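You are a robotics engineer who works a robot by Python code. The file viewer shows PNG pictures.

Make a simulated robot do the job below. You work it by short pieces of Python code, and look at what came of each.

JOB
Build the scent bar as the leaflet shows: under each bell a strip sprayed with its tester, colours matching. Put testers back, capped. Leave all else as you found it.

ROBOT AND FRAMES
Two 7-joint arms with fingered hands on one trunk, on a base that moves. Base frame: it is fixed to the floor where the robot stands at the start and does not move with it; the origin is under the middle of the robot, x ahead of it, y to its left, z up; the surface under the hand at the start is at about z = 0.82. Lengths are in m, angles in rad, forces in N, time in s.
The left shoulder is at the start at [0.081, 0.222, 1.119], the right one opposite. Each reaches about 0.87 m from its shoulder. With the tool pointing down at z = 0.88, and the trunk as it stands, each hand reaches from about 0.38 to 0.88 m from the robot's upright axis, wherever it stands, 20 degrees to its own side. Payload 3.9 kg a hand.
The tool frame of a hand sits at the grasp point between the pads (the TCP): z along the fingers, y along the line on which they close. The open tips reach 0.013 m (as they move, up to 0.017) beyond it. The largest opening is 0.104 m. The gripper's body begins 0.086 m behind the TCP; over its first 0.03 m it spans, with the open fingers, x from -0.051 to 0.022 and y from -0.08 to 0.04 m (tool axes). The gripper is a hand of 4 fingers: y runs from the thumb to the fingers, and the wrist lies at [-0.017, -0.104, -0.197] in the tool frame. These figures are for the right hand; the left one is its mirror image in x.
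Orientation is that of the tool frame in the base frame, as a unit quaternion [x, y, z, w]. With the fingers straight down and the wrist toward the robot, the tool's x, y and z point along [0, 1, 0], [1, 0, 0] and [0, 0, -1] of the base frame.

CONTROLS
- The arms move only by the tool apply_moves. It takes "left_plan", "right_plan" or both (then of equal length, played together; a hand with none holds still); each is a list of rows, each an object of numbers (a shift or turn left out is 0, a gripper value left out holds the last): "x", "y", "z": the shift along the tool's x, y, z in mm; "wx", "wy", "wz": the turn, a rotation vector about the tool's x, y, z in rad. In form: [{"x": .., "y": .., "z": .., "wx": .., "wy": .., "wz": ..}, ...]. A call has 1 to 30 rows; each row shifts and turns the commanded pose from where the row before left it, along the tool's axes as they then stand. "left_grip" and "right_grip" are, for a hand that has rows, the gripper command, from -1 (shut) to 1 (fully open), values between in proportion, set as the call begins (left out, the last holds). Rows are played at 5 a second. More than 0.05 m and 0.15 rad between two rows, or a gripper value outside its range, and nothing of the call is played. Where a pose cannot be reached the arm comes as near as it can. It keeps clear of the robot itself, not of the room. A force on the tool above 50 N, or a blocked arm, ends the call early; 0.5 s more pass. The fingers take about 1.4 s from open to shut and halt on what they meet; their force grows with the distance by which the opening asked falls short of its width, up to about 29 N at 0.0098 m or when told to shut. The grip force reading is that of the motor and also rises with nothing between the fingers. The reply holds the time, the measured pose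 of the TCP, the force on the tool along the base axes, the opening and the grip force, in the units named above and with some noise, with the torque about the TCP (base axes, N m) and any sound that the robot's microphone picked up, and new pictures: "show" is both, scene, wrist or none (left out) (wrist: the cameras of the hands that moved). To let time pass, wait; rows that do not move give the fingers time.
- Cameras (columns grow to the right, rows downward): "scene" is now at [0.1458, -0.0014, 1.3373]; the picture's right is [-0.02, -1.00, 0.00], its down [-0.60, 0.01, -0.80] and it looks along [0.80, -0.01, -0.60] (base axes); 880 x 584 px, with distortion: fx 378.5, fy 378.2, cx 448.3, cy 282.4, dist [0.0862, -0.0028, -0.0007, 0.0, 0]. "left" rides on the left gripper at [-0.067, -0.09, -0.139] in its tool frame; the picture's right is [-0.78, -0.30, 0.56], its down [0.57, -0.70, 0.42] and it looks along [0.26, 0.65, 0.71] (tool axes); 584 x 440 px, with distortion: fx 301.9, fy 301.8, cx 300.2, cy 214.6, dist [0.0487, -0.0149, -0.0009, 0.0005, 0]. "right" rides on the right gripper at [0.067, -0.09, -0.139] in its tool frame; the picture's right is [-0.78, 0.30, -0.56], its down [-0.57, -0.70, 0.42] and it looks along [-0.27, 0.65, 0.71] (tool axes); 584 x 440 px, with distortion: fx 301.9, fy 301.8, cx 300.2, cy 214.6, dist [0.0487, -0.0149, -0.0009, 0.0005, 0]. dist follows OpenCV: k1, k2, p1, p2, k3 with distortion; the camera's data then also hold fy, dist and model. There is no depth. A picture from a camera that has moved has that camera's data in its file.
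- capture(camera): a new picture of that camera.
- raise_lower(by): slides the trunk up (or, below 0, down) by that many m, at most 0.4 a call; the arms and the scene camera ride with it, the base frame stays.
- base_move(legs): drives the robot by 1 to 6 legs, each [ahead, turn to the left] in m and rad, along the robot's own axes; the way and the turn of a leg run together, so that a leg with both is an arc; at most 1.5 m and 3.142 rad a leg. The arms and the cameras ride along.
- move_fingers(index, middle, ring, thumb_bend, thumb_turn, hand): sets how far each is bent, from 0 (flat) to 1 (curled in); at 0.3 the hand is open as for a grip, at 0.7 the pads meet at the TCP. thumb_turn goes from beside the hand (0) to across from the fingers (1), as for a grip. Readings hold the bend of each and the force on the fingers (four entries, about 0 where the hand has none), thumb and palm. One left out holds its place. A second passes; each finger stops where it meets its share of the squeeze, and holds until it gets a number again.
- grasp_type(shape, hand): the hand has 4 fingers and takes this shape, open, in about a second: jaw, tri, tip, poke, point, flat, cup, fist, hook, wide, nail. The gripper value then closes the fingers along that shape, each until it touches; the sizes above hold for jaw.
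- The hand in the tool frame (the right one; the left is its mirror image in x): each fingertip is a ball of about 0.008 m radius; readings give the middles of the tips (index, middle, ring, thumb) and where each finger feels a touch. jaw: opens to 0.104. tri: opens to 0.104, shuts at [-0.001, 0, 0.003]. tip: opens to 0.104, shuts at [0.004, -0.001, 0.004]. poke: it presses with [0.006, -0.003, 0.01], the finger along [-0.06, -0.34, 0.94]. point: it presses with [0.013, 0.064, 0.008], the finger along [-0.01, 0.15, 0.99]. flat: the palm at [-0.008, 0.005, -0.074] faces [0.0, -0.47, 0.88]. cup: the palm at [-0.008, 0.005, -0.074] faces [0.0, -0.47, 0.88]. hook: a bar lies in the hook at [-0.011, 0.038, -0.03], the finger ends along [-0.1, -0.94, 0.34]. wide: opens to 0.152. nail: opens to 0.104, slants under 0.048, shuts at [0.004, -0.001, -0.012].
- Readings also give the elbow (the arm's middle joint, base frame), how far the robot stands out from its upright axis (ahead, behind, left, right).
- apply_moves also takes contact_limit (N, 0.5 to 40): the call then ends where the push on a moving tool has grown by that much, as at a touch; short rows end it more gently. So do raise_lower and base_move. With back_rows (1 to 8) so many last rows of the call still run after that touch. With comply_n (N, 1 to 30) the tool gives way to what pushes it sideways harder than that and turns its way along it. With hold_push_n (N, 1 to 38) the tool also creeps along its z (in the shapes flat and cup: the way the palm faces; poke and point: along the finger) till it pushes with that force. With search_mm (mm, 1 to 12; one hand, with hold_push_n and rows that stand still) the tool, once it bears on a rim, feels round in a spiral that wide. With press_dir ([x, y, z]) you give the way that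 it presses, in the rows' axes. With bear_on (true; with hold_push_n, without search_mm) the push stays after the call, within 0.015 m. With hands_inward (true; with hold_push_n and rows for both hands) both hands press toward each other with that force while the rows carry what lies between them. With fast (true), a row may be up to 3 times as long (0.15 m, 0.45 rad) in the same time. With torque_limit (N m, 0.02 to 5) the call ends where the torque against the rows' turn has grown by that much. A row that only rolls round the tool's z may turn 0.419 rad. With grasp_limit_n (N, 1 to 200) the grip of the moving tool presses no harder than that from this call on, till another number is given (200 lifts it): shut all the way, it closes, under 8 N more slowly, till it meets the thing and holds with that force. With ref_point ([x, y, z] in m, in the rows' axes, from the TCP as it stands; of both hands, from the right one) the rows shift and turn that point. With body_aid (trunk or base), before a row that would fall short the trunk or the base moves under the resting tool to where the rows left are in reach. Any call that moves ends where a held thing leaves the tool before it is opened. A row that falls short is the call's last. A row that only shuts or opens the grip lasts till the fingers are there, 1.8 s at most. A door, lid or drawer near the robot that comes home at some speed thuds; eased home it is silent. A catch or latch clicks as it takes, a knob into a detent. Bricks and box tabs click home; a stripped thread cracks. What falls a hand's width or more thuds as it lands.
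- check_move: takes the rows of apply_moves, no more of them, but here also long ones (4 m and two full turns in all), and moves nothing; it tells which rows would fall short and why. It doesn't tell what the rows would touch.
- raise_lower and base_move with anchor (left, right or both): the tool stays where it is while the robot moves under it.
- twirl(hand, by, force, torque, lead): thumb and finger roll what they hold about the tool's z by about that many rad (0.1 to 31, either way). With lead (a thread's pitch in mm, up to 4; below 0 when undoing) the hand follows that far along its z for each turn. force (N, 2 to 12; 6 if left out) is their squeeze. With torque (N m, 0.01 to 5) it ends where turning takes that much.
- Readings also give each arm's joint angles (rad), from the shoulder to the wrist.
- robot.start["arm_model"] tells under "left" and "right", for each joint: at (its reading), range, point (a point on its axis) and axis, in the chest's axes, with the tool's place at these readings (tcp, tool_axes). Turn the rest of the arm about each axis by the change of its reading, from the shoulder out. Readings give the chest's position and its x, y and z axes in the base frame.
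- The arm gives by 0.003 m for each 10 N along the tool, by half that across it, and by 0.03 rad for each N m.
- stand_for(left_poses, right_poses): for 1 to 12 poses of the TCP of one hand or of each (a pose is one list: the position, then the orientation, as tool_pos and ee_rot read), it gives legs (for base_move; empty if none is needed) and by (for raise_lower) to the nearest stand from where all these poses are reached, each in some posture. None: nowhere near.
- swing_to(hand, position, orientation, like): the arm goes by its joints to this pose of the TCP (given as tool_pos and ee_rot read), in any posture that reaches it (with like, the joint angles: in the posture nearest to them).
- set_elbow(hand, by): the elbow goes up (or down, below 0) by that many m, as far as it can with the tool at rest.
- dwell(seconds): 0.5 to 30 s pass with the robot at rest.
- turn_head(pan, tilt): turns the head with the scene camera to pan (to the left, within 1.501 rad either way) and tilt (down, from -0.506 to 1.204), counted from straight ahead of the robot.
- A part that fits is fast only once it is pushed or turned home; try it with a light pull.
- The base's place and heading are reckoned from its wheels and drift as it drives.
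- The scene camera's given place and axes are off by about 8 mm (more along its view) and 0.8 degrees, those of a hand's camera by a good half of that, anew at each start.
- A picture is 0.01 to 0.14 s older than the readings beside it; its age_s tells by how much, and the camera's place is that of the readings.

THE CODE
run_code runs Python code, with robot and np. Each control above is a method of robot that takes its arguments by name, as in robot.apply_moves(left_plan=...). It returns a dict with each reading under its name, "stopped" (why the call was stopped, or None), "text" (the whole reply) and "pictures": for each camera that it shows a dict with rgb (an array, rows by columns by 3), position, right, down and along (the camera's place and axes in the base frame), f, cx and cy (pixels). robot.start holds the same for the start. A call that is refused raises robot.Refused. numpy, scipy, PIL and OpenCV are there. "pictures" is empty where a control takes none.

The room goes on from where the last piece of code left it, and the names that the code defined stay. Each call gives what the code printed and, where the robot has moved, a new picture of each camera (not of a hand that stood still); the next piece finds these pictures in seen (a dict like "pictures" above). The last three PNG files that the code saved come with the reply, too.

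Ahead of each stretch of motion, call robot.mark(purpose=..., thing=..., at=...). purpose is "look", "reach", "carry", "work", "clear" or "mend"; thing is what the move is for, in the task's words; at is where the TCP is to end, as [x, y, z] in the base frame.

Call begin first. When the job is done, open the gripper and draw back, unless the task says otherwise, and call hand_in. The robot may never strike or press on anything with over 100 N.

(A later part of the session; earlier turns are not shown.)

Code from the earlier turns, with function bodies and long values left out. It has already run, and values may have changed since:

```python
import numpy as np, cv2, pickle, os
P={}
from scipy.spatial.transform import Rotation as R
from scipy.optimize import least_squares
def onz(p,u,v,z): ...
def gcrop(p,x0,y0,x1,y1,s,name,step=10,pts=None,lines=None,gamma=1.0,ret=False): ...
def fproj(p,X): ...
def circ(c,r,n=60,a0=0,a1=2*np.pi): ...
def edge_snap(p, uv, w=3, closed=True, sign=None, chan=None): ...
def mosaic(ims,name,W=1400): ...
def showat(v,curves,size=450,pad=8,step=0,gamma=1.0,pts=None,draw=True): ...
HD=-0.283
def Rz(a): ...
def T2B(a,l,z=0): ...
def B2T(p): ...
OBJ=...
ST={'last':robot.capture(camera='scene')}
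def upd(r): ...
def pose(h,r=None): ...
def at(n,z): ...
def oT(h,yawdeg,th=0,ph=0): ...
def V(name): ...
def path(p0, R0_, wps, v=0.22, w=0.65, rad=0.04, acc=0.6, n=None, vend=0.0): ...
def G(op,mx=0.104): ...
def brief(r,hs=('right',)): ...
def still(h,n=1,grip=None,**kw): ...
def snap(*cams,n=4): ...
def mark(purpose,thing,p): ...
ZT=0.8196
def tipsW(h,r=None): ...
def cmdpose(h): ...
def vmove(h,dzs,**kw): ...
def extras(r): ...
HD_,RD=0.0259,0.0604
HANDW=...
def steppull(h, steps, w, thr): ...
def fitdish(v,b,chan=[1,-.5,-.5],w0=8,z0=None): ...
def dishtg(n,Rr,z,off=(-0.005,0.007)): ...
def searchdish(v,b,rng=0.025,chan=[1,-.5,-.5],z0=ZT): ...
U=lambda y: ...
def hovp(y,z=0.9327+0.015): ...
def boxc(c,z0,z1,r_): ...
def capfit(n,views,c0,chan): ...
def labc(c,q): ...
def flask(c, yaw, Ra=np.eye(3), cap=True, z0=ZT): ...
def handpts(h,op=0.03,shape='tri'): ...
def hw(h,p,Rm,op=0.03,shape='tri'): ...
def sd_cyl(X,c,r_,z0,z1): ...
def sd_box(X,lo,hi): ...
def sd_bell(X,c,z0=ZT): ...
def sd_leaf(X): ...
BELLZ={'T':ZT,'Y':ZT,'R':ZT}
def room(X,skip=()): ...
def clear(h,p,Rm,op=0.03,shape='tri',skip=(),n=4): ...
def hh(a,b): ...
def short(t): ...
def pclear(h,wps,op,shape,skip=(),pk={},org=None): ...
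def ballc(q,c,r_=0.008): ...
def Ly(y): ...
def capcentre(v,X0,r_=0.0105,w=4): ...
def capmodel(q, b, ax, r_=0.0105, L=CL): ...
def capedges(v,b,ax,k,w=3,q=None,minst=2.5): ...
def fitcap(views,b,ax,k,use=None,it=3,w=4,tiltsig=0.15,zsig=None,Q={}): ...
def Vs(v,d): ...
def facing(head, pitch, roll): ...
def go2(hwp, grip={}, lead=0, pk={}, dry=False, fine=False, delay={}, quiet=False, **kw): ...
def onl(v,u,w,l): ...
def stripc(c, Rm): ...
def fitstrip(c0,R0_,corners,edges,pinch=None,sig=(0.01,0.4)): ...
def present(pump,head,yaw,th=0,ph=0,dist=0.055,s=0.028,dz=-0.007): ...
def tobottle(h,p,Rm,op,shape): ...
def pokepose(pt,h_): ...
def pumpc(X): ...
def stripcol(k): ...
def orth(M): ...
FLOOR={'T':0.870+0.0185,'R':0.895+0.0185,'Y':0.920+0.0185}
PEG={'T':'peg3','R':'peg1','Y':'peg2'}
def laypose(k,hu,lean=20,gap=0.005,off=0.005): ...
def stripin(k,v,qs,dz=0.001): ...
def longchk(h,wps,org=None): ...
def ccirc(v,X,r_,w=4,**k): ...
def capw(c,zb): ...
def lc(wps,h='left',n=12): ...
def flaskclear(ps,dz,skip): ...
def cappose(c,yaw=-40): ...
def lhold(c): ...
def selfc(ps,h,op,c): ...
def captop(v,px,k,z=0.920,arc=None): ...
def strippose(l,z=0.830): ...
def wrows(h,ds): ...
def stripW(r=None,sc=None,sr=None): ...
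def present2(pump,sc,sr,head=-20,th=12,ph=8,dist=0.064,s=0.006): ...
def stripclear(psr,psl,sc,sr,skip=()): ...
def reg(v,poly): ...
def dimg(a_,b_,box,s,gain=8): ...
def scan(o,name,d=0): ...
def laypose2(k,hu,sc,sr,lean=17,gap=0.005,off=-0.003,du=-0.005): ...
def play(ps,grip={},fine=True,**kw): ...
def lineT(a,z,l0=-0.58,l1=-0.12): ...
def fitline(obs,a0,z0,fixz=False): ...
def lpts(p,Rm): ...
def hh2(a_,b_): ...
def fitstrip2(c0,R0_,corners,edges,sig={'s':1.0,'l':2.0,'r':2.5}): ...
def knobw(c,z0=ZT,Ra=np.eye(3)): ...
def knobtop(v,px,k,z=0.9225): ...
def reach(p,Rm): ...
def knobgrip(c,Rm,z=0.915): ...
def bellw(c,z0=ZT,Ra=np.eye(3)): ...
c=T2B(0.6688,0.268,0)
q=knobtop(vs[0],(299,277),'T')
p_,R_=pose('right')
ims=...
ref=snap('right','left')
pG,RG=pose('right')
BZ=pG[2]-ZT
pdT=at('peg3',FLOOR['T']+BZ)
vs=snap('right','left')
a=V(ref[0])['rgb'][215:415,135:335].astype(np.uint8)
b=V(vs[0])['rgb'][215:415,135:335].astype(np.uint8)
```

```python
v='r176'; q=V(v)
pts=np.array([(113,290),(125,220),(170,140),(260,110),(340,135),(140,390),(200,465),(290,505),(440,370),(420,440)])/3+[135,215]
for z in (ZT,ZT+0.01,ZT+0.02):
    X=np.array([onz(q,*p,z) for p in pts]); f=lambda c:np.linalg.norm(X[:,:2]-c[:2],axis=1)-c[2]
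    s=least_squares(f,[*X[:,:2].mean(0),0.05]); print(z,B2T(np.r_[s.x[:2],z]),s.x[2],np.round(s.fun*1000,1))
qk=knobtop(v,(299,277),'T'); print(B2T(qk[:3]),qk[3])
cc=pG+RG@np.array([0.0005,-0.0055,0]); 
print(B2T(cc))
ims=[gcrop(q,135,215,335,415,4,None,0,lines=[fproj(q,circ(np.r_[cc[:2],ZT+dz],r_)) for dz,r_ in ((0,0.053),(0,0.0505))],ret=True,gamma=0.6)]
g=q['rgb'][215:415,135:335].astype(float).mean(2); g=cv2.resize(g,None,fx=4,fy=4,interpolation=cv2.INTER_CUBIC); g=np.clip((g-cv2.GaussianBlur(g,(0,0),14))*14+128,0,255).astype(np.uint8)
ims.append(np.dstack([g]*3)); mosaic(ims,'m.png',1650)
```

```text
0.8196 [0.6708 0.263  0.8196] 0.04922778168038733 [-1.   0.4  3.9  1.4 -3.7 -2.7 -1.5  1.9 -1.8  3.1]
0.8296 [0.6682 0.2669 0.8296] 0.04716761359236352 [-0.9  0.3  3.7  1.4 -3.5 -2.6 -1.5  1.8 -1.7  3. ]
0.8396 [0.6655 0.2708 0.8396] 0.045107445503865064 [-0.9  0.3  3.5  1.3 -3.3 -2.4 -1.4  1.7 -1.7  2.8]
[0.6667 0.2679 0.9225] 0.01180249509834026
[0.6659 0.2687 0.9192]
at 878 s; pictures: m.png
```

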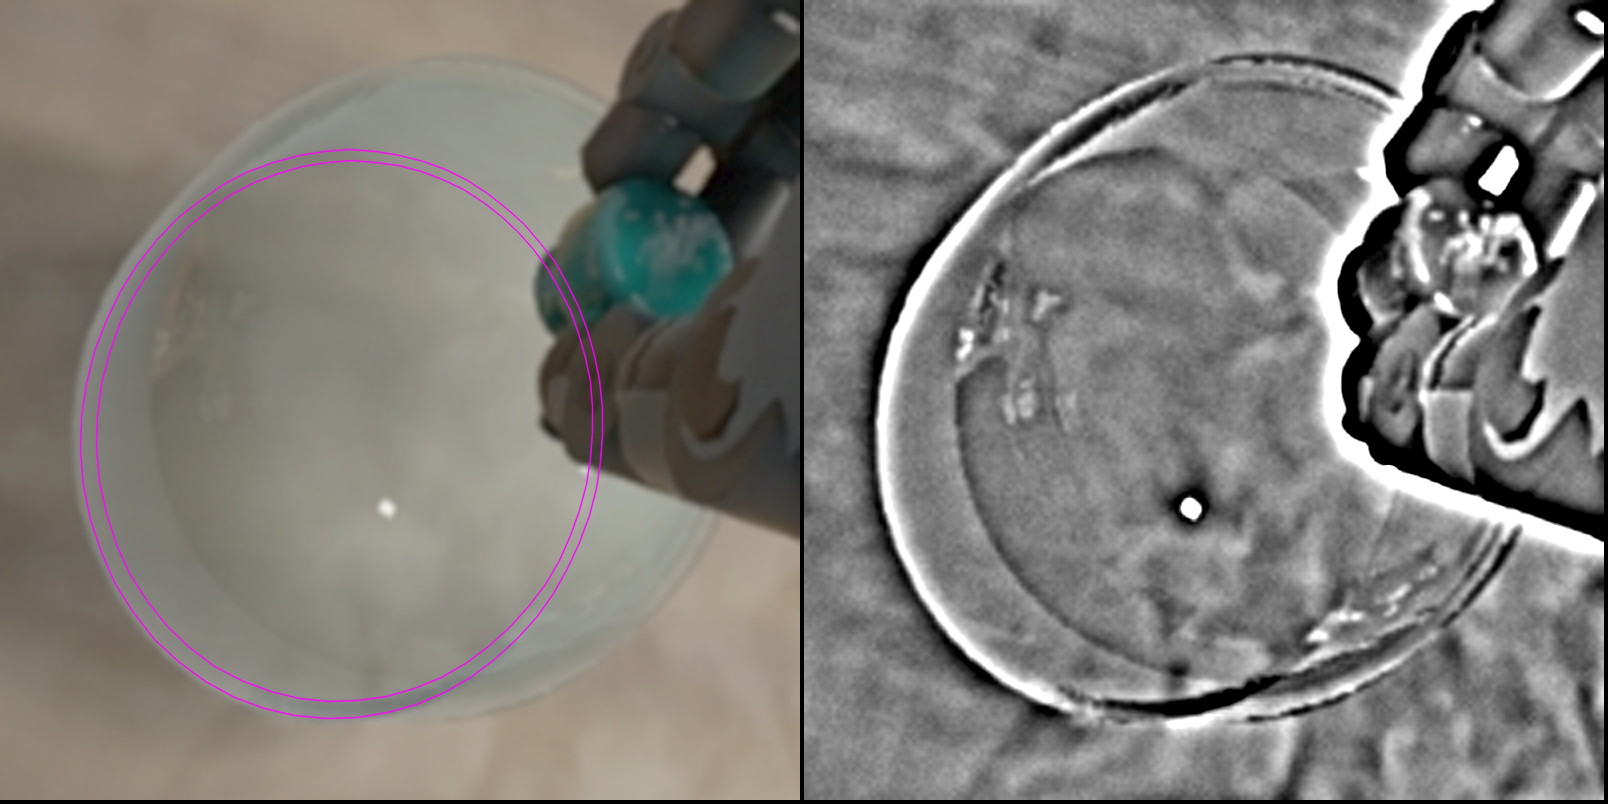

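```python
BK=np.array([0.0004,-0.004,0])   # bell axis in the tool frame
def overdish(k,Rm,dz,off=(0,0)): return at(PEG[k],FLOOR[k]+BZ+dz)+T2B(*off,0)-Rm@BK
def bellclear(ps,skip):
    D={}
    for p,Rm in ps:
        c=p+Rm@BK-[0,0,BZ]
        X=np.vstack([circ(c+[0,0,h],r_,24) for h,r_ in ((0,0.054),(0,0.03),(0.03,0.054),(0.055,0.047),(0.07,0.034))])@Rz(-HD).T
        for k,d in room(X,skip).items(): D[k]=min(D.get(k,9),d.min())
    return [(k,round(D[k]*1000)) for k in sorted(D,key=D.get)[:5]]
for yw in (-30,-45,-60,-75):
    Rd=oT('right',yw,0); h=overdish('T',Rd,0.018)
    w=[(T2B(0.64,0.16,1.03),oT('right',-22,0)),(T2B(0.60,-0.10,1.06),None),(T2B(0.58,-0.44,1.06),oT('right',yw+5,0)),(h+[0.0,0,0.045],Rd),(h,Rd)]
    print(yw,longchk('right',w),pclear('right',w,0.012,'tri',skip=('bellT',)),bellclear(path(*pose('right'),w,n=60),('bellT','table')))
```

```text
-30 every row is in reach [('dishY', 95), ('dishT', 99), ('leaf', 116), ('table', 123)] [('dishT', 10), ('dishY', 12), ('bellY', 32), ('botY', 40), ('botR', 40)]
-45 every row is in reach [('dishY', 93), ('dishT', 99), ('leaf', 116), ('table', 123)] [('dishT', 10), ('dishY', 12), ('bellY', 32), ('botY', 40), ('botR', 40)]
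-60 every row is in reach [('dishY', 92), ('dishT', 99), ('leaf', 116), ('table', 123)] [('dishT', 10), ('dishY', 12), ('bellY', 32), ('botY', 40), ('botR', 40)]
-75 every row is in reach [('dishY', 91), ('dishT', 99), ('leaf', 116), ('table', 123)] [('dishT', 10), ('dishY', 12), ('bellY', 32), ('botY', 40), ('botR', 40)]
at 878 s; pictures: scene
```

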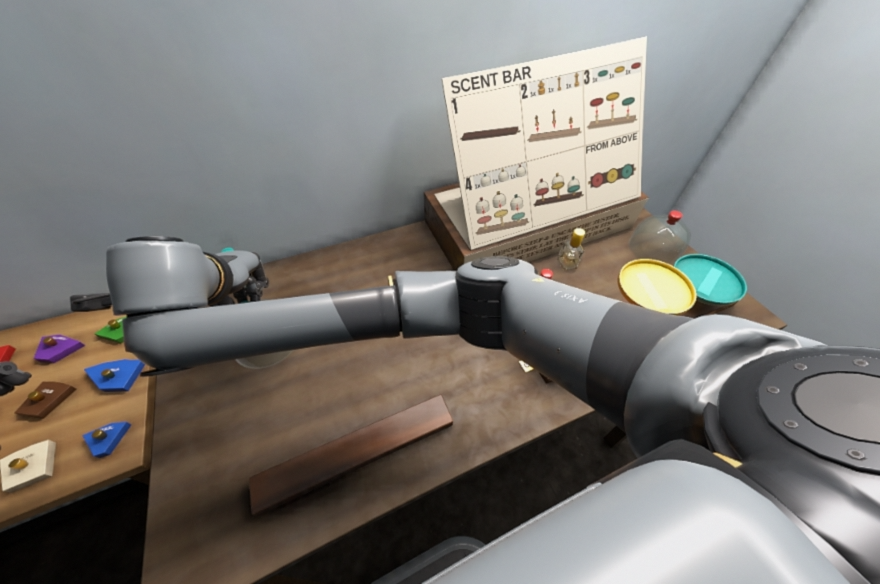

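```python
Rd=oT('right',-45,0); h=overdish('T',Rd,0.018)
w=[(T2B(0.64,0.16,1.035),oT('right',-22,0)),(T2B(0.60,-0.10,1.06),None),(T2B(0.575,-0.50,1.062),oT('right',-42,0)),(h+[0.0,0,0.04]+T2B(0.004,-0.004,0),Rd),(h,Rd)]
pk=dict(v=0.2,w=0.5,rad=0.035,acc=0.25)
bc=bellclear(path(*pose('right'),w,**{**pk,'n':80}),('bellT','table')); print(longchk('right',w),bc)
assert dict(bc).get('dishY',99)>=22
r=go2({'right':w},pk=pk)
vs=snap('right','scene'); print('err',B2T(pose('right')[0]-h))
```

```text
every row is in reach [('dishT', 10), ('dishY', 22), ('bellY', 33), ('bellR', 39), ('botR', 41)]
29 rows
right T [ 0.4518 -0.5359  1.0067] B [ 0.2842 -0.6407  1.0067] F [-0.2, -0.1, -2.6] M [0.05, 0.02, -0.01] op 0.0111 gf 20.2 ff [12.6, 8.6, 0.1, 0.1, 18.6, 0.0]
   q [-0.492, 0.937, 0.674, 1.834, 0.766, -1.239, 0.527] elbowT [ 0.0702 -0.2996  1.1209] z [ 0.0024 -0.0014 -1.    ] tips [[0.0072, 0.0112, 0.0036], [-0.0111, 0.0086, 0.0022], [-0.0303, -0.0033, -0.0635], [-0.0007, -0.0202, 0.0026]]
t 884.5 stopped None chest z 1.2574 {'right_touch': [[0.0057, 0.0066, 0.0037], [-0.0061, 0.0051, 0.0041], None, [0.0013, -0.0157, 0.0028]], "right joints allow a turn about the tool's z of": [1.396, -2.094]}
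views ['r178', 's178']
err [ 0.0007 -0.0016  0.0006]
at 884 s; pictures: scene, right
```

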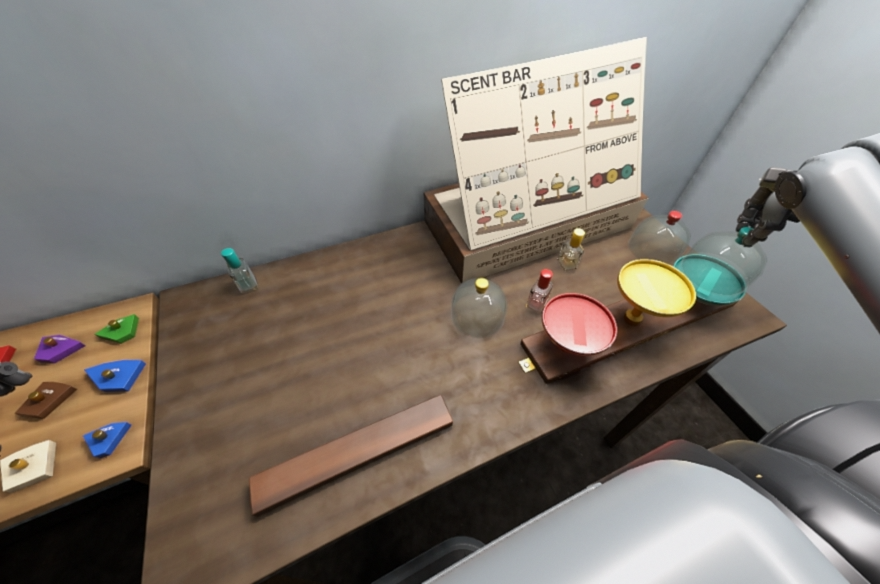

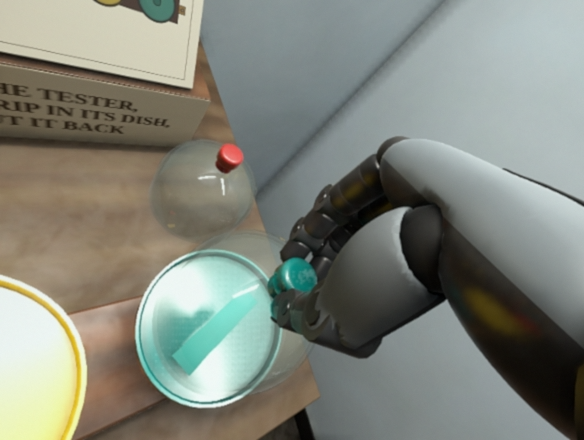

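```python
print(RD,HD_)
p_,R_=pose('right'); cb=p_+R_@BK-[0,0,BZ]; cd=at('peg3',FLOOR['T']+0.0075)
print('bell',B2T(cb),'dish',B2T(cd))
ims=[]
for v in ('r178','s178'):
    ims.append(showat(v,[circ(cb,0.053),circ(cd,RD),circ(cb+[0,0,0.103],0.0112)],size=750,pad=10,gamma=1.3 if v[0]=='r' else 0.9))
for v in ('r178','s178'):
    ims.append(showat(v,[circ(cb,0.053),circ(cd,RD),circ(cb+[0,0,0.103],0.0112)],size=750,pad=10,gamma=1.6 if v[0]=='r' else 0.9,draw=False,step=10))
mosaic(ims,'m.png',1520)
```

```text
0.0604 0.0259
bell [ 0.4493 -0.5327  0.9071] dish [ 0.4485 -0.5311  0.896 ]
at 884 s; pictures: m.png
```

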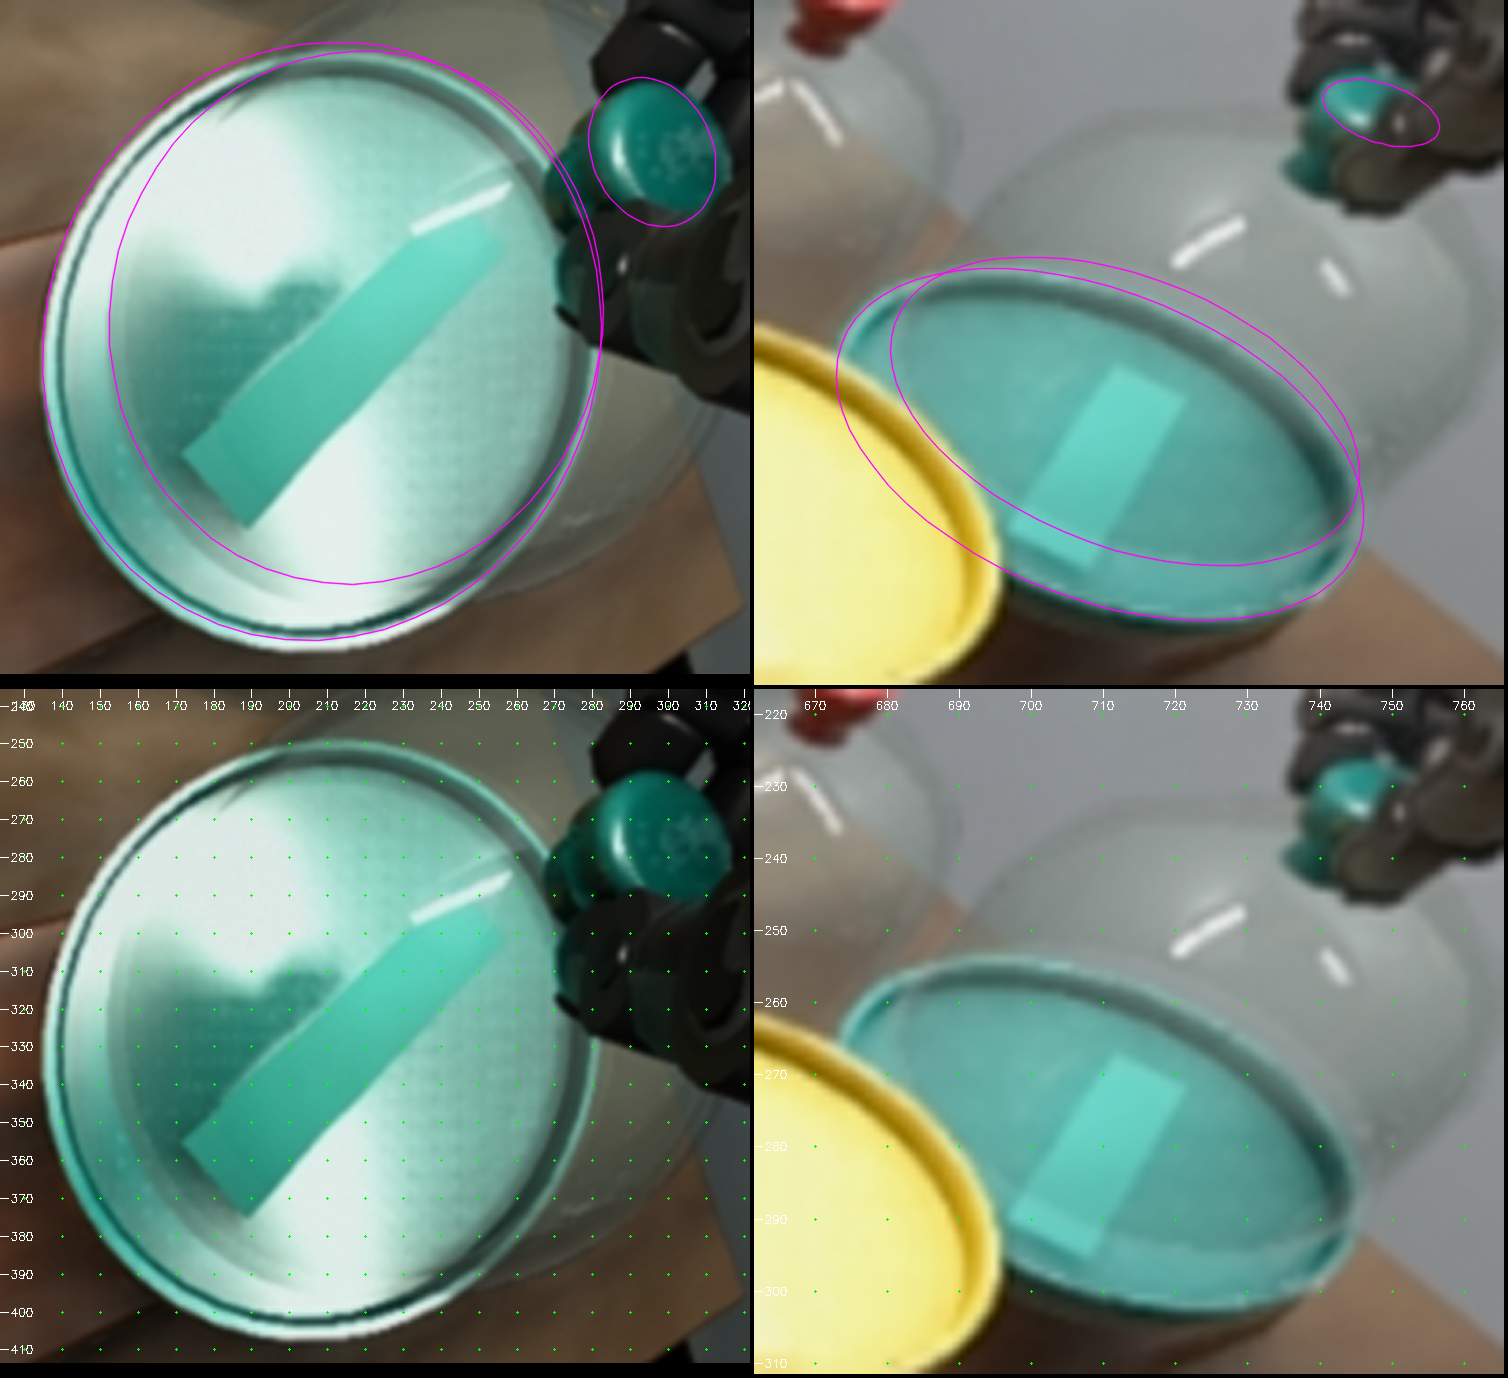

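```python
def fitrim(v,c,r_,w=3,arc=(0,2*np.pi),n=160,minst=3,fixr=True,chan=None,mask=True):
    c=np.array(c,float); q=V(v)
    for w_ in (w,max(1.3,w/2)):
        uv=fproj(q,circ(c,r_,n,*arc)); e,st=edge_snap(P[v],uv,w_,chan=chan); ok=st>minst
        if v[0]=='r' and mask: ok&=~np.array([cv2.pointPolygonTest(HANDW,(float(a),float(b)),False)>=0 for a,b in e])
        X=np.array([onz(q,*p,c[2]) for p in e[ok]])
        f=lambda x:np.linalg.norm(X[:,:2]-x[:2],axis=1)-(r_ if fixr else x[2])
        s=least_squares(f,[*c[:2],r_],loss='cauchy',f_scale=0.0004,x_scale=0.01).x; c[:2]=s[:2]
    return c,s[2],e[ok]
def silh(v,c,r_=0.0535):
    # arc of the bell's bottom rim that faces away from the hand camera's foot (the visible outer edge)
    d=V(v)['position'][:2]-c[:2]; a=np.arctan2(d[1],d[0]); return (a-1.1,a+1.1)
ims=[]
for v in ('r178','s178'):
    d,rd,e1=fitrim(v,cd,RD,w=3 if v[0]=='r' else 1.5,fixr=False)
    b,rb,e2=fitrim(v,cb,0.0535,w=2.5 if v[0]=='r' else 1.5,arc=silh(v,cb),n=80,minst=1.5)
    print(v,'dish',B2T(d),rd,'bell',B2T(b),'dish-bell',B2T(d-b),len(e2))
    ims.append(showat(v,[circ(b,0.0535),circ(d,rd)],size=750,pad=10,pts=np.vstack([e1,e2])))
mosaic(ims,'m.png',1520)
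```

```text
r178 dish [ 0.4467 -0.5306  0.896 ] 0.06021379733220737 bell [ 0.4478 -0.5325  0.9071] dish-bell [-0.0011  0.0019 -0.0111] 36
s178 dish [ 0.4486 -0.5283  0.896 ] 0.059403954187753565 bell [ 0.4497 -0.5358  0.9071] dish-bell [-0.0011  0.0075 -0.0111] 65
at 884 s; pictures: m.png
```

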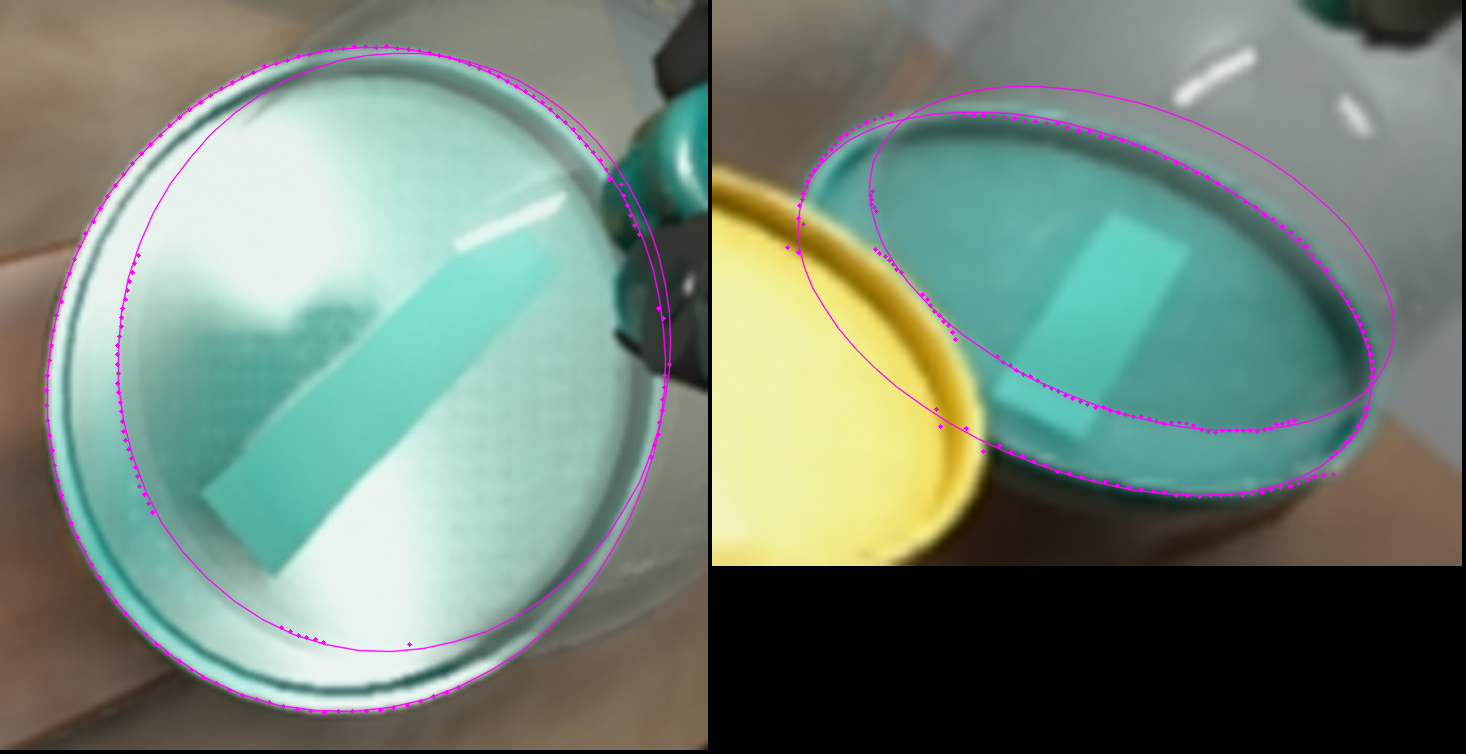

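```python
st=[T2B(-0.0006,0.001,-0.003),T2B(-0.0004,0.0008,-0.004),T2B(0,0,-0.004),T2B(0,0,-0.003),T2B(0,0,-0.002),T2B(0,0,-0.0015),T2B(0,0,-0.0015),T2B(0,0,-0.001),T2B(0,0,-0.001),T2B(0,0,-0.001)]
r=upd(robot.apply_moves(right_plan=wrows('right',st),contact_limit=2.0)); brief(r); 
print('bell bottom',pose('right')[0][2]-BZ,'floor',FLOOR['T'])
vs=snap('right','scene')
p_,R_=pose('right'); cb=p_+R_@BK-[0,0,BZ]
mosaic([showat(v,[circ(cb,0.053),circ(cd,RD),circ(cb+[0,0,0.103],0.0112)],size=750,pad=10,gamma=1.6 if v[0]=='r' else 0.9,draw=False) for v in vs],'m.png',1520)
```

```text
right T [ 0.4508 -0.5339  0.9876] B [ 0.2838 -0.6385  0.9876] F [0.1, 0.5, 1.5] M [-0.05, 0.0, -0.01] op 0.0098 gf 20.1 ff [12.4, 8.3, 0.1, 0.0, 17.3, 0.0]
   q [-0.492, 0.909, 0.641, 1.824, 0.735, -1.201, 0.529] elbowT [ 0.0702 -0.296   1.11  ] z [ 0.0029 -0.0034 -1.    ] tips [[0.0072, 0.0112, 0.0036], [-0.0105, 0.0073, 0.003], [-0.0303, -0.0033, -0.0635], [-0.0007, -0.0202, 0.0026]]
t 887.0 stopped stopped in row 10 (right hand): the force on the tool changed by as much as was asked; the commanded pose now lies on the row's line, as far along as the tool got chest z 1.2574 {'right_touch': [[0.006, 0.0072, 0.0053], [-0.0065, 0.0043, 0.0042], None, [0.0003, -0.015, 0.0032]], "right joints allow a turn about the tool's z of": [1.396, -2.094], 'stopped in row 10 (right hand)': "the force on the tool changed by as much as was asked; the commanded pose now lies on the row's line, as far along as the tool got"}
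bell bottom 0.888 floor 0.8885
views ['r179', 's179']
at 887 s; pictures: scene, right, m.png
```

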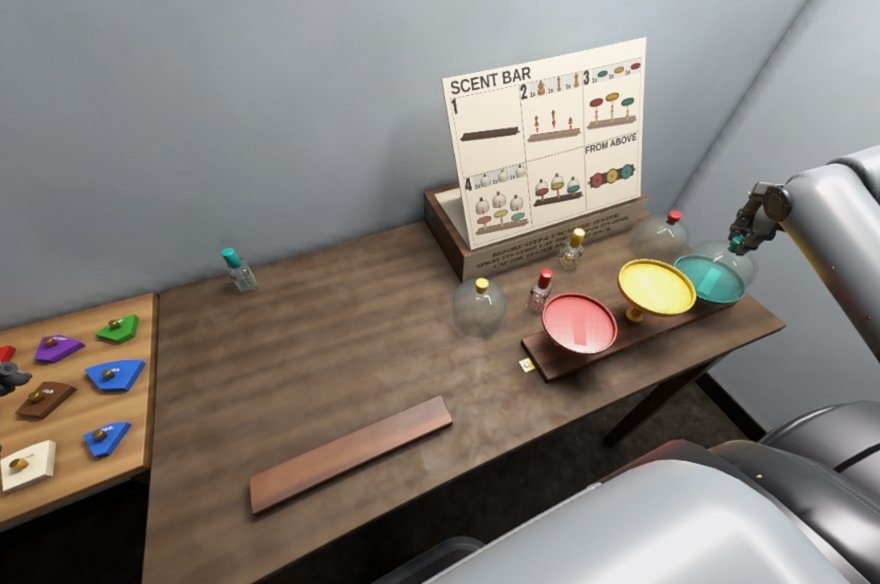

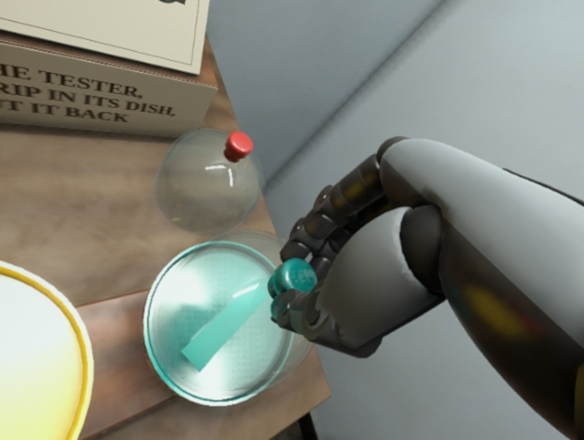

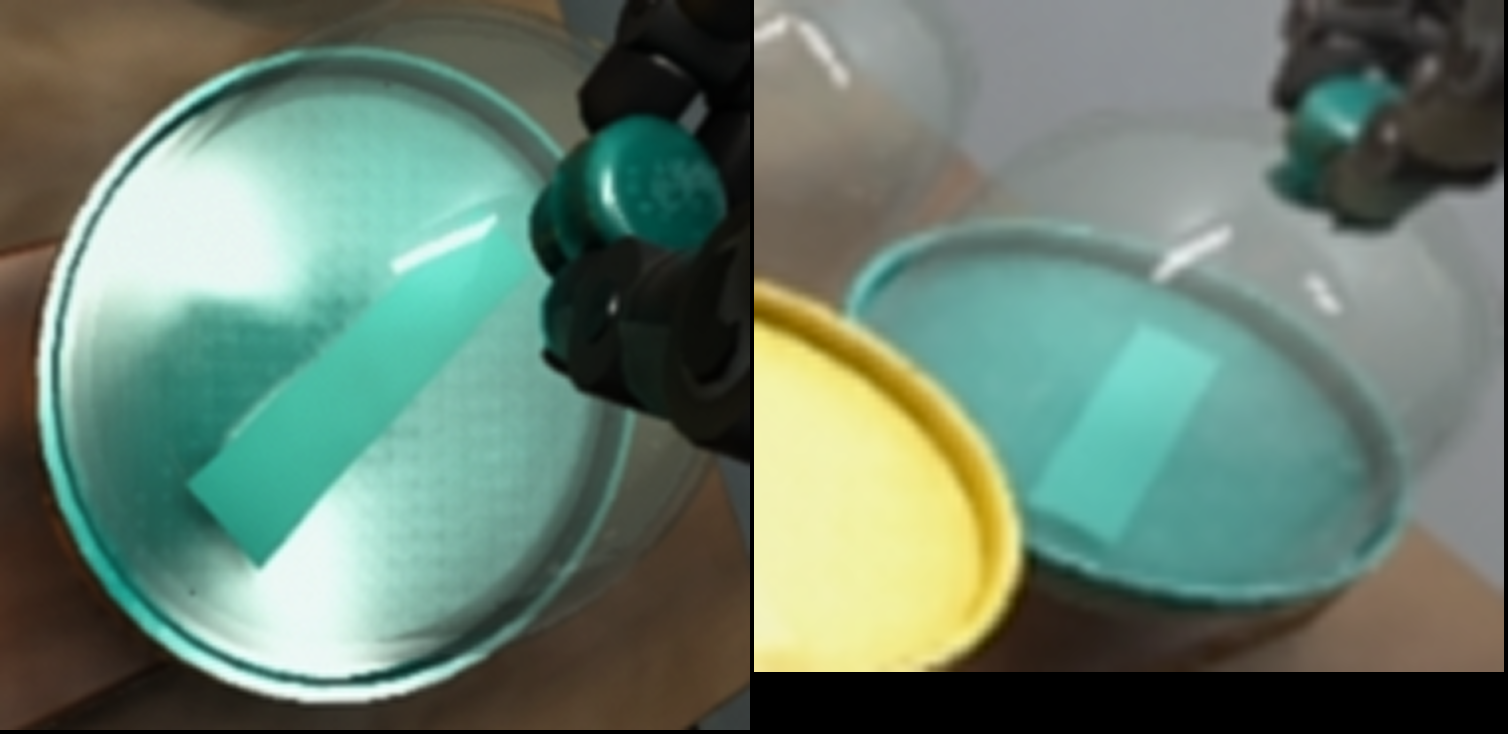

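```python
OBJ['bellT0']=OBJ['bellT'].copy(); OBJ['bellT']=OBJ['peg3'].copy(); BELLZ['T']=FLOOR['T']
for v,px in (('r178',(231,155)),('r179',(240,141)),('s179',(675,215))):
    q=knobtop(v,px,'R'); print(v,B2T(q[:3]),q[3])
cR=T2B(0.5920,-0.5738,0)
pS,RS=cmdpose('right')
for yw in (-45,-60,-75):
    Rk=oT('right',yw,0); g=knobgrip(cR,Rk)
    w=[(pS+[0,0,0.04],RS),(g+T2B(-0.02,0.006,0.095),Rk),(g+[0,0,0.03],Rk),(g,Rk)]
    print(yw,longchk('right',w),pclear('right',w,0.056,'tri'))
    for y2 in (-110,-90,-60,-30,0,30):
        Rd=oT('right',y2,0); h=overdish('R',Rd,0.018)
        w2=w+[(g+[0,0,0.09],Rk),(T2B(0.585,-0.50,1.06),Rk),(T2B(0.57,-0.30,1.065),oT('right',(yw+2*y2)/3,0)),(h+T2B(0.005,0,0.025),Rd),(h-[0,0,0.018],Rd)]
        print('   ',y2,longchk('right',w2)[:140])
```

```text
r178 [ 0.5912 -0.5757  0.9225] 0.011303667839429671
r179 [ 0.5927 -0.5753  0.9225] 0.011419874986113765
s179 [ 0.593  -0.5755  0.9225] 0.011453617164911377
-45 every row is in reach [('bellT', 11), ('bellR', 13), ('box', 40), ('dishT', 56)]
    -110 every row is in reach
    -90 right hand would fall short: row 27 (row 27: joint 4, 6 at its end (1 is at the shoulder); short by 0.023 m and 0.035 rad; another posture o
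    -60 every row is in reach
    -30 right hand would fall short: row 27, 28, 29, 30 (row 27: the arm would meet the robot's body; short by 0.013 m and 0.0 rad; another posture 
    0 right hand would fall short: row 27 (row 27: joint 4, 6 at its end (1 is at the shoulder); short by 0.022 m and 0.035 rad; another posture o
    30 every row is in reach
-60 every row is in reach [('bellT', 11), ('bellR', 13), ('box', 48), ('dishT', 62)]
    -110 every row is in reach
    -90 right hand would fall short: row 27 (row 27: joint 4, 6 at its end (1 is at the shoulder); short by 0.022 m and 0.017 rad; another posture o
    -60 every row is in reach
    -30 right hand would fall short: row 27, 28, 29, 30 (row 27: the arm would meet the robot's body; short by 0.013 m and 0.017 rad; another postur
    0 right hand would fall short: row 27 (row 27: joint 4, 6 at its end (1 is at the shoulder); short by 0.02 m and 0.035 rad; another posture of
    30 every row is in reach
-75 every row is in reach [('bellT', 11), ('bellR', 13), ('box', 58), ('dishT', 70)]
    -110 every row is in reach
    -90 right hand would fall short: row 28 (row 28: joint 1, 4 at its end (1 is at the shoulder); short by 0.016 m and 0.0 rad; another posture of 
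    -60 every row is in reach
    -30 right hand would fall short: row 27, 28, 29, 30 (row 27: the arm would meet the robot's body; short by 0.01 m and 0.017 rad; another posture
    0 right hand would fall short: row 27, 28 (row 27: joint 4, 6 at its end (1 is at the shoulder); short by 0.011 m and 0.035 rad; another postu
    30 every row is in reach
at 887 s; pictures: scene
```

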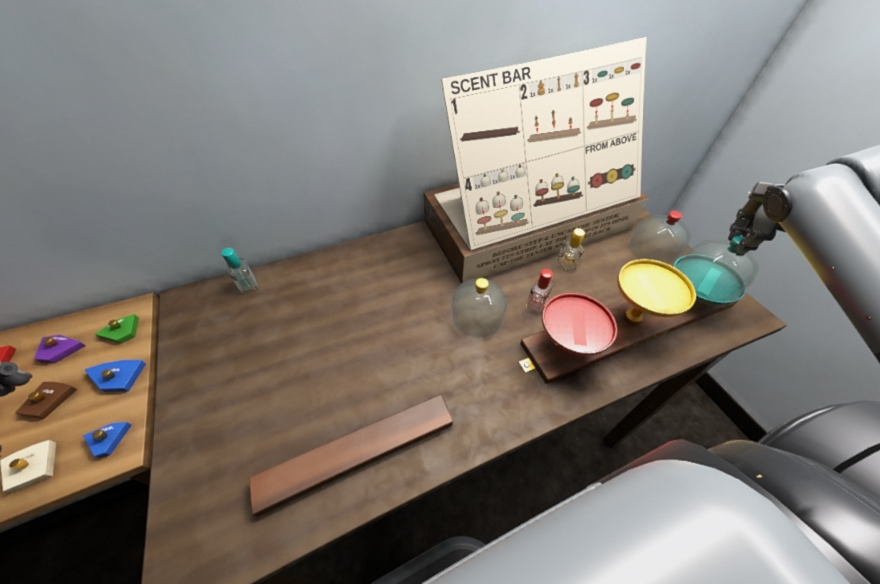

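```python
cR=T2B(0.5932,-0.5757,0); OBJ['bellR']=cR[:2].copy(); GK=np.array([-0.0005,-0.002,0.004])
Rk=oT('right',-65,0); g=knobgrip(cR,Rk)
w=[(pS+[0,0,0.045],RS),(g+T2B(-0.025,0.007,0.10),Rk),(g+[0,0,0.035],Rk),(g,Rk)]
pk=dict(v=0.14,w=0.5,rad=0.018,acc=0.25)
print(pclear('right',w,0.05,'tri',pk=pk))
mark('reach','red bell',g)
r=go2({'right':w},grip={'right':G(0.052)},lead=4,pk=pk); extras(r)
vs=snap('right','scene'); print('err',B2T(pose('right')[0]-g))
q=knobtop(vs[0],(299,277),'R'); p_,R_=pose('right'); print(B2T(q[:3]),q[3],'tool',R_.T@(q[:3]-p_))
```

```text
[('bellT', 8), ('bellR', 10), ('box', 52), ('dishT', 67)]
17 rows
right T [ 0.5952 -0.5773  0.9201] B [ 0.4103 -0.7205  0.9201] F [-0.1, -0.2, 1.0] M [0.02, -0.02, -0.01] op 0.0515 gf 0.1 ff [0.0, 0.0, 0.0, 0.0, 0.0, 0.1]
   q [0.183, 1.031, 0.01, 1.126, 0.494, -1.096, 0.946] elbowT [ 0.2356 -0.3067  1.1174] z [ 0.0003 -0.004  -1.    ] tips [[0.01, 0.0331, 0.0042], [-0.0111, 0.0345, 0.0041], [-0.0296, -0.0067, -0.0548], [0.0003, -0.0351, 0.0025]]
t 891.9 stopped None chest z 1.2578 {"right joints allow a turn about the tool's z of": [0.873, -1.047]}
[]
views ['r180', 's180']
err [0.0007 0.     0.0011]
[ 0.5917 -0.5735  0.9225] 0.010470856915371942 tool [-0.0015 -0.0048 -0.0024]
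at 892 s; pictures: scene, right
```

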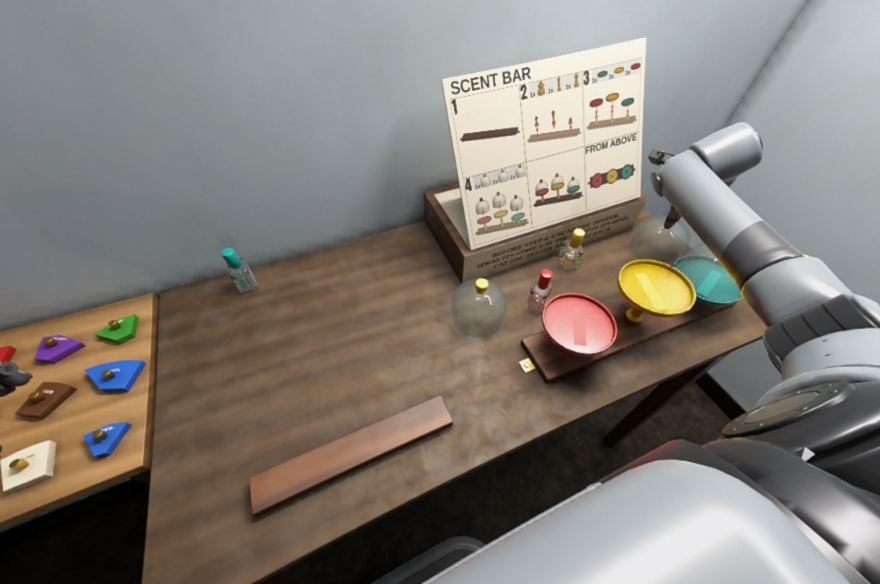

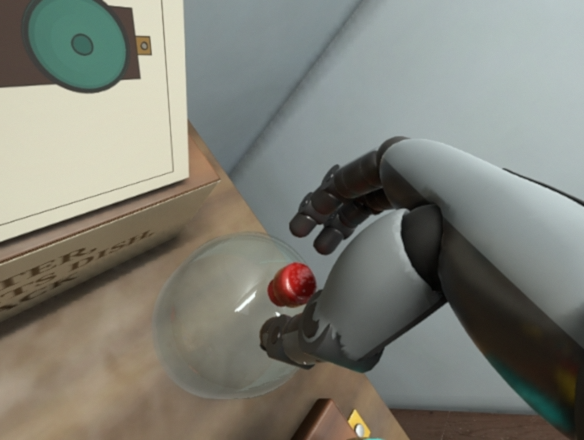

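```python
r=still('right',12,grip=-1,grasp_limit_n=20)
ref=snap('right'); pG,RG=pose('right'); BZ=pG[2]-ZT
q=knobtop(ref[0],(299,277),'R'); print(B2T(q[:3]),q[3],'tool',RG.T@(q[:3]-pG))
```

```text
right T [ 0.5937 -0.5783  0.9209] B [ 0.4086 -0.7211  0.9209] F [0.5, -1.2, 2.6] M [-0.02, -0.02, -0.01] op 0.0066 gf 19.7 ff [13.7, 8.2, 0.0, 0.1, 19.5, 0.0]
   q [0.18, 1.031, 0.012, 1.127, 0.494, -1.094, 0.948] elbowT [ 0.2381 -0.3045  1.1192] z [ 0.0025 -0.0058 -1.    ] tips [[0.0067, 0.0082, 0.0052], [-0.0107, 0.0058, 0.0041], [-0.0305, -0.0045, -0.0639], [-0.0005, -0.0225, 0.0029]]
t 896.3 stopped None chest z 1.2593 {'left_mean force': [-0.02, -0.03, -0.02], 'right_mean force': [-0.14, -0.29, 1.16], 'right_touch': [[0.0052, 0.004, 0.0046], [-0.0068, 0.0036, 0.0049], None, [-0.0004, -0.0182, 0.0043]], "right joints allow a turn about the tool's z of": [0.873, -1.047]}
views ['r181']
[ 0.593  -0.5761  0.9225] 0.010741159884621352 tool [ 0.0003 -0.0023 -0.0016]
at 896 s; pictures: scene, right
```

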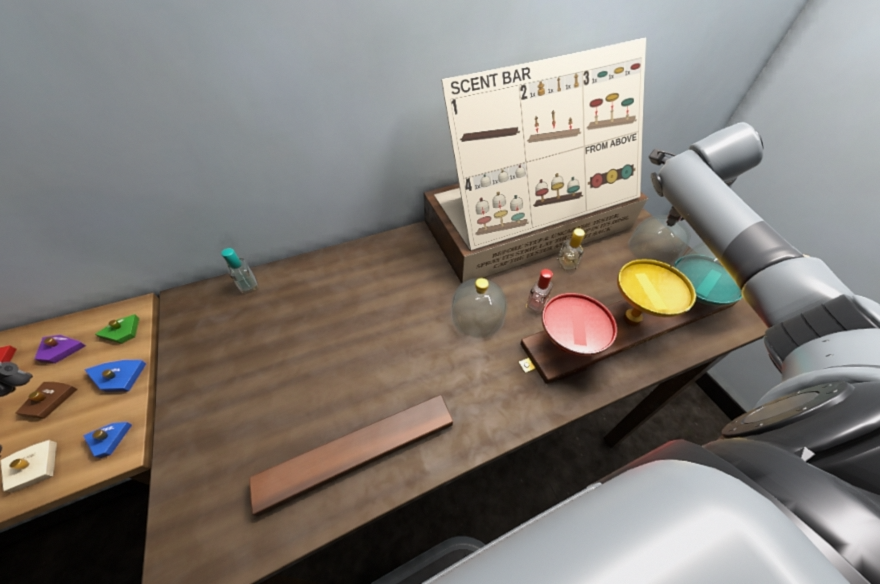

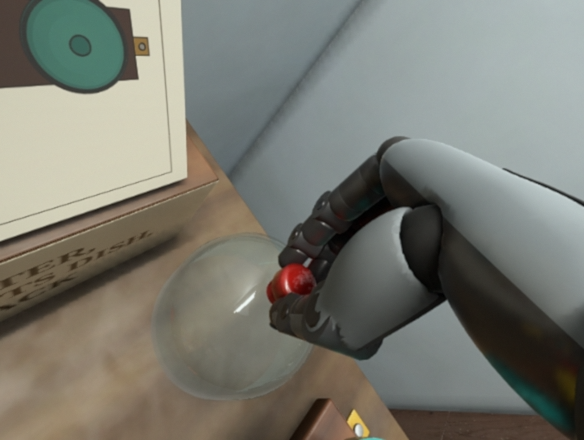

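```python
mark('carry','red bell',at('peg1',FLOOR['R']+BZ))
r=vmove('right',[1.5,3,5,6,4])
v1=snap('right')[0]
a=V(ref[0])['rgb'][215:415,135:335].astype(np.uint8); b=V(v1)['rgb'][215:415,135:335].astype(np.uint8)
mosaic([cv2.resize(x,None,fx=3,fy=3,interpolation=cv2.INTER_CUBIC) for x in (a,b)],'m.png',1300)
```

```text
right T [ 0.5938 -0.5776  0.9387] B [ 0.4089 -0.7204  0.9387] F [-0.7, 0.3, -1.2] M [-0.02, 0.0, 0.01] op 0.0075 gf 19.9 ff [12.7, 6.8, 0.1, 0.1, 18.3, 0.0]
   q [0.176, 1.052, 0.037, 1.161, 0.51, -1.138, 0.937] elbowT [ 0.2318 -0.3085  1.1244] z [ 0.0003 -0.004  -1.    ] tips [[0.0068, 0.0092, 0.0043], [-0.0108, 0.007, 0.004], [-0.0305, -0.0045, -0.0639], [-0.0003, -0.0235, 0.0031]]
t 897.6 stopped None chest z 1.259 {'right_touch': [[0.0068, 0.0046, 0.0053], [-0.008, 0.0028, 0.0044], None, [0.0005, -0.0168, 0.0043]], "right joints allow a turn about the tool's z of": [0.873, -1.222]}
views ['r182']
at 898 s; pictures: scene, right, m.png
```

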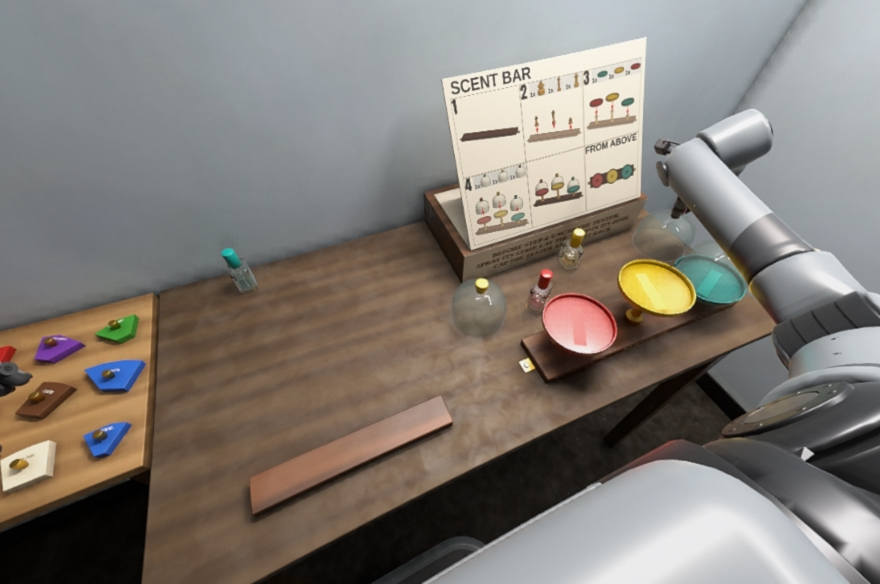

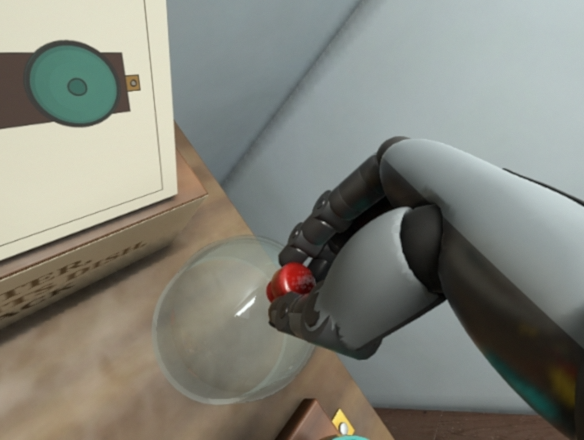

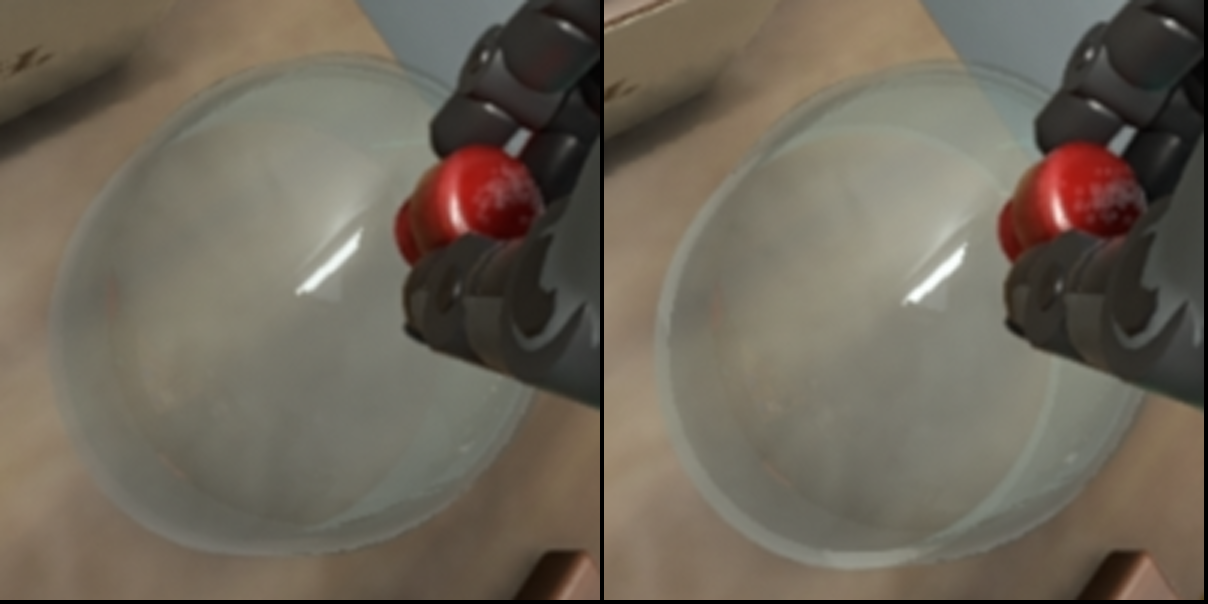

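```python
def bellpose(v,K0,BZ_,init=(0,0),w=6,show=False):
    # rim fit in the tool frame: pivot at the grip height, two tilts. Outer edge on the side toward the camera.
    s=P[v]['state']; p_,R_=pose('right',s); q=V(v)
    def rim(t,r_,a,n=90):
        Rt=R.from_rotvec([t[0],t[1],0]).as_matrix()
        return p_+(np.array([K0[0],K0[1],0.004])+circ([0,0,BZ_-0.004],r_,n,*a)@Rt.T)@R_.T
    a0=np.arctan2(-0.09,0.067); arc=(a0-1.15,a0+1.15); t=np.array(init,float)
    for w_ in (w,2.5,1.5):
        uv=fproj(q,rim(t,0.0535,arc)); e,st=edge_snap(P[v],uv,w_); ok=st>1.5
        def f(t):
            u=fproj(q,rim(t,0.0535,arc)); g=np.gradient(u,axis=0); nn=np.c_[g[:,1],-g[:,0]]; nn/=np.linalg.norm(nn,axis=1)[:,None]
            return ((e-u)*nn).sum(1)[ok]
        t=least_squares(f,t,loss='cauchy',f_scale=0.4,x_scale=0.02).x
    Rt=R.from_rotvec([t[0],t[1],0]).as_matrix(); c=np.array([K0[0],K0[1],0.004])+Rt@[0,0,BZ_-0.004]
    im=showat(v,[rim(t,0.0535,(0,2*np.pi)),rim(t,0.0505,(0,2*np.pi))],size=480,pad=12,pts=e[ok])
    return t,c,im
ims=[]
for v,K0,bz in (('r176',(0.0004,-0.0047),0.0996),('r177',(0.0004,-0.0047),0.0996),('r178',(0.0004,-0.0047),0.0996),('r181',(0,-0.006),0.1013),('r182',(0,-0.006),0.1013)):
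    t,c,im=bellpose(v,K0,bz,w=3 if v!='r182' else 3,init=(0,0) if v!='r182' else (0.03,0.02)); print(v,np.degrees(t),c); ims.append(im)
mosaic(ims,'m.png',1500)
```

```text
r176 [0.3359 0.7769] [ 0.0017 -0.0053  0.0996]
r177 [ 0.7422 -1.5958] [-0.0023 -0.0059  0.0996]
r178 [ 1.3129 -1.2937] [-0.0018 -0.0069  0.0996]
r181 [ 0.7311 -0.7051] [-0.0012 -0.0072  0.1013]
r182 [1.5333 2.2896] [ 0.0039 -0.0086  0.1012]
at 898 s; pictures: m.png
```

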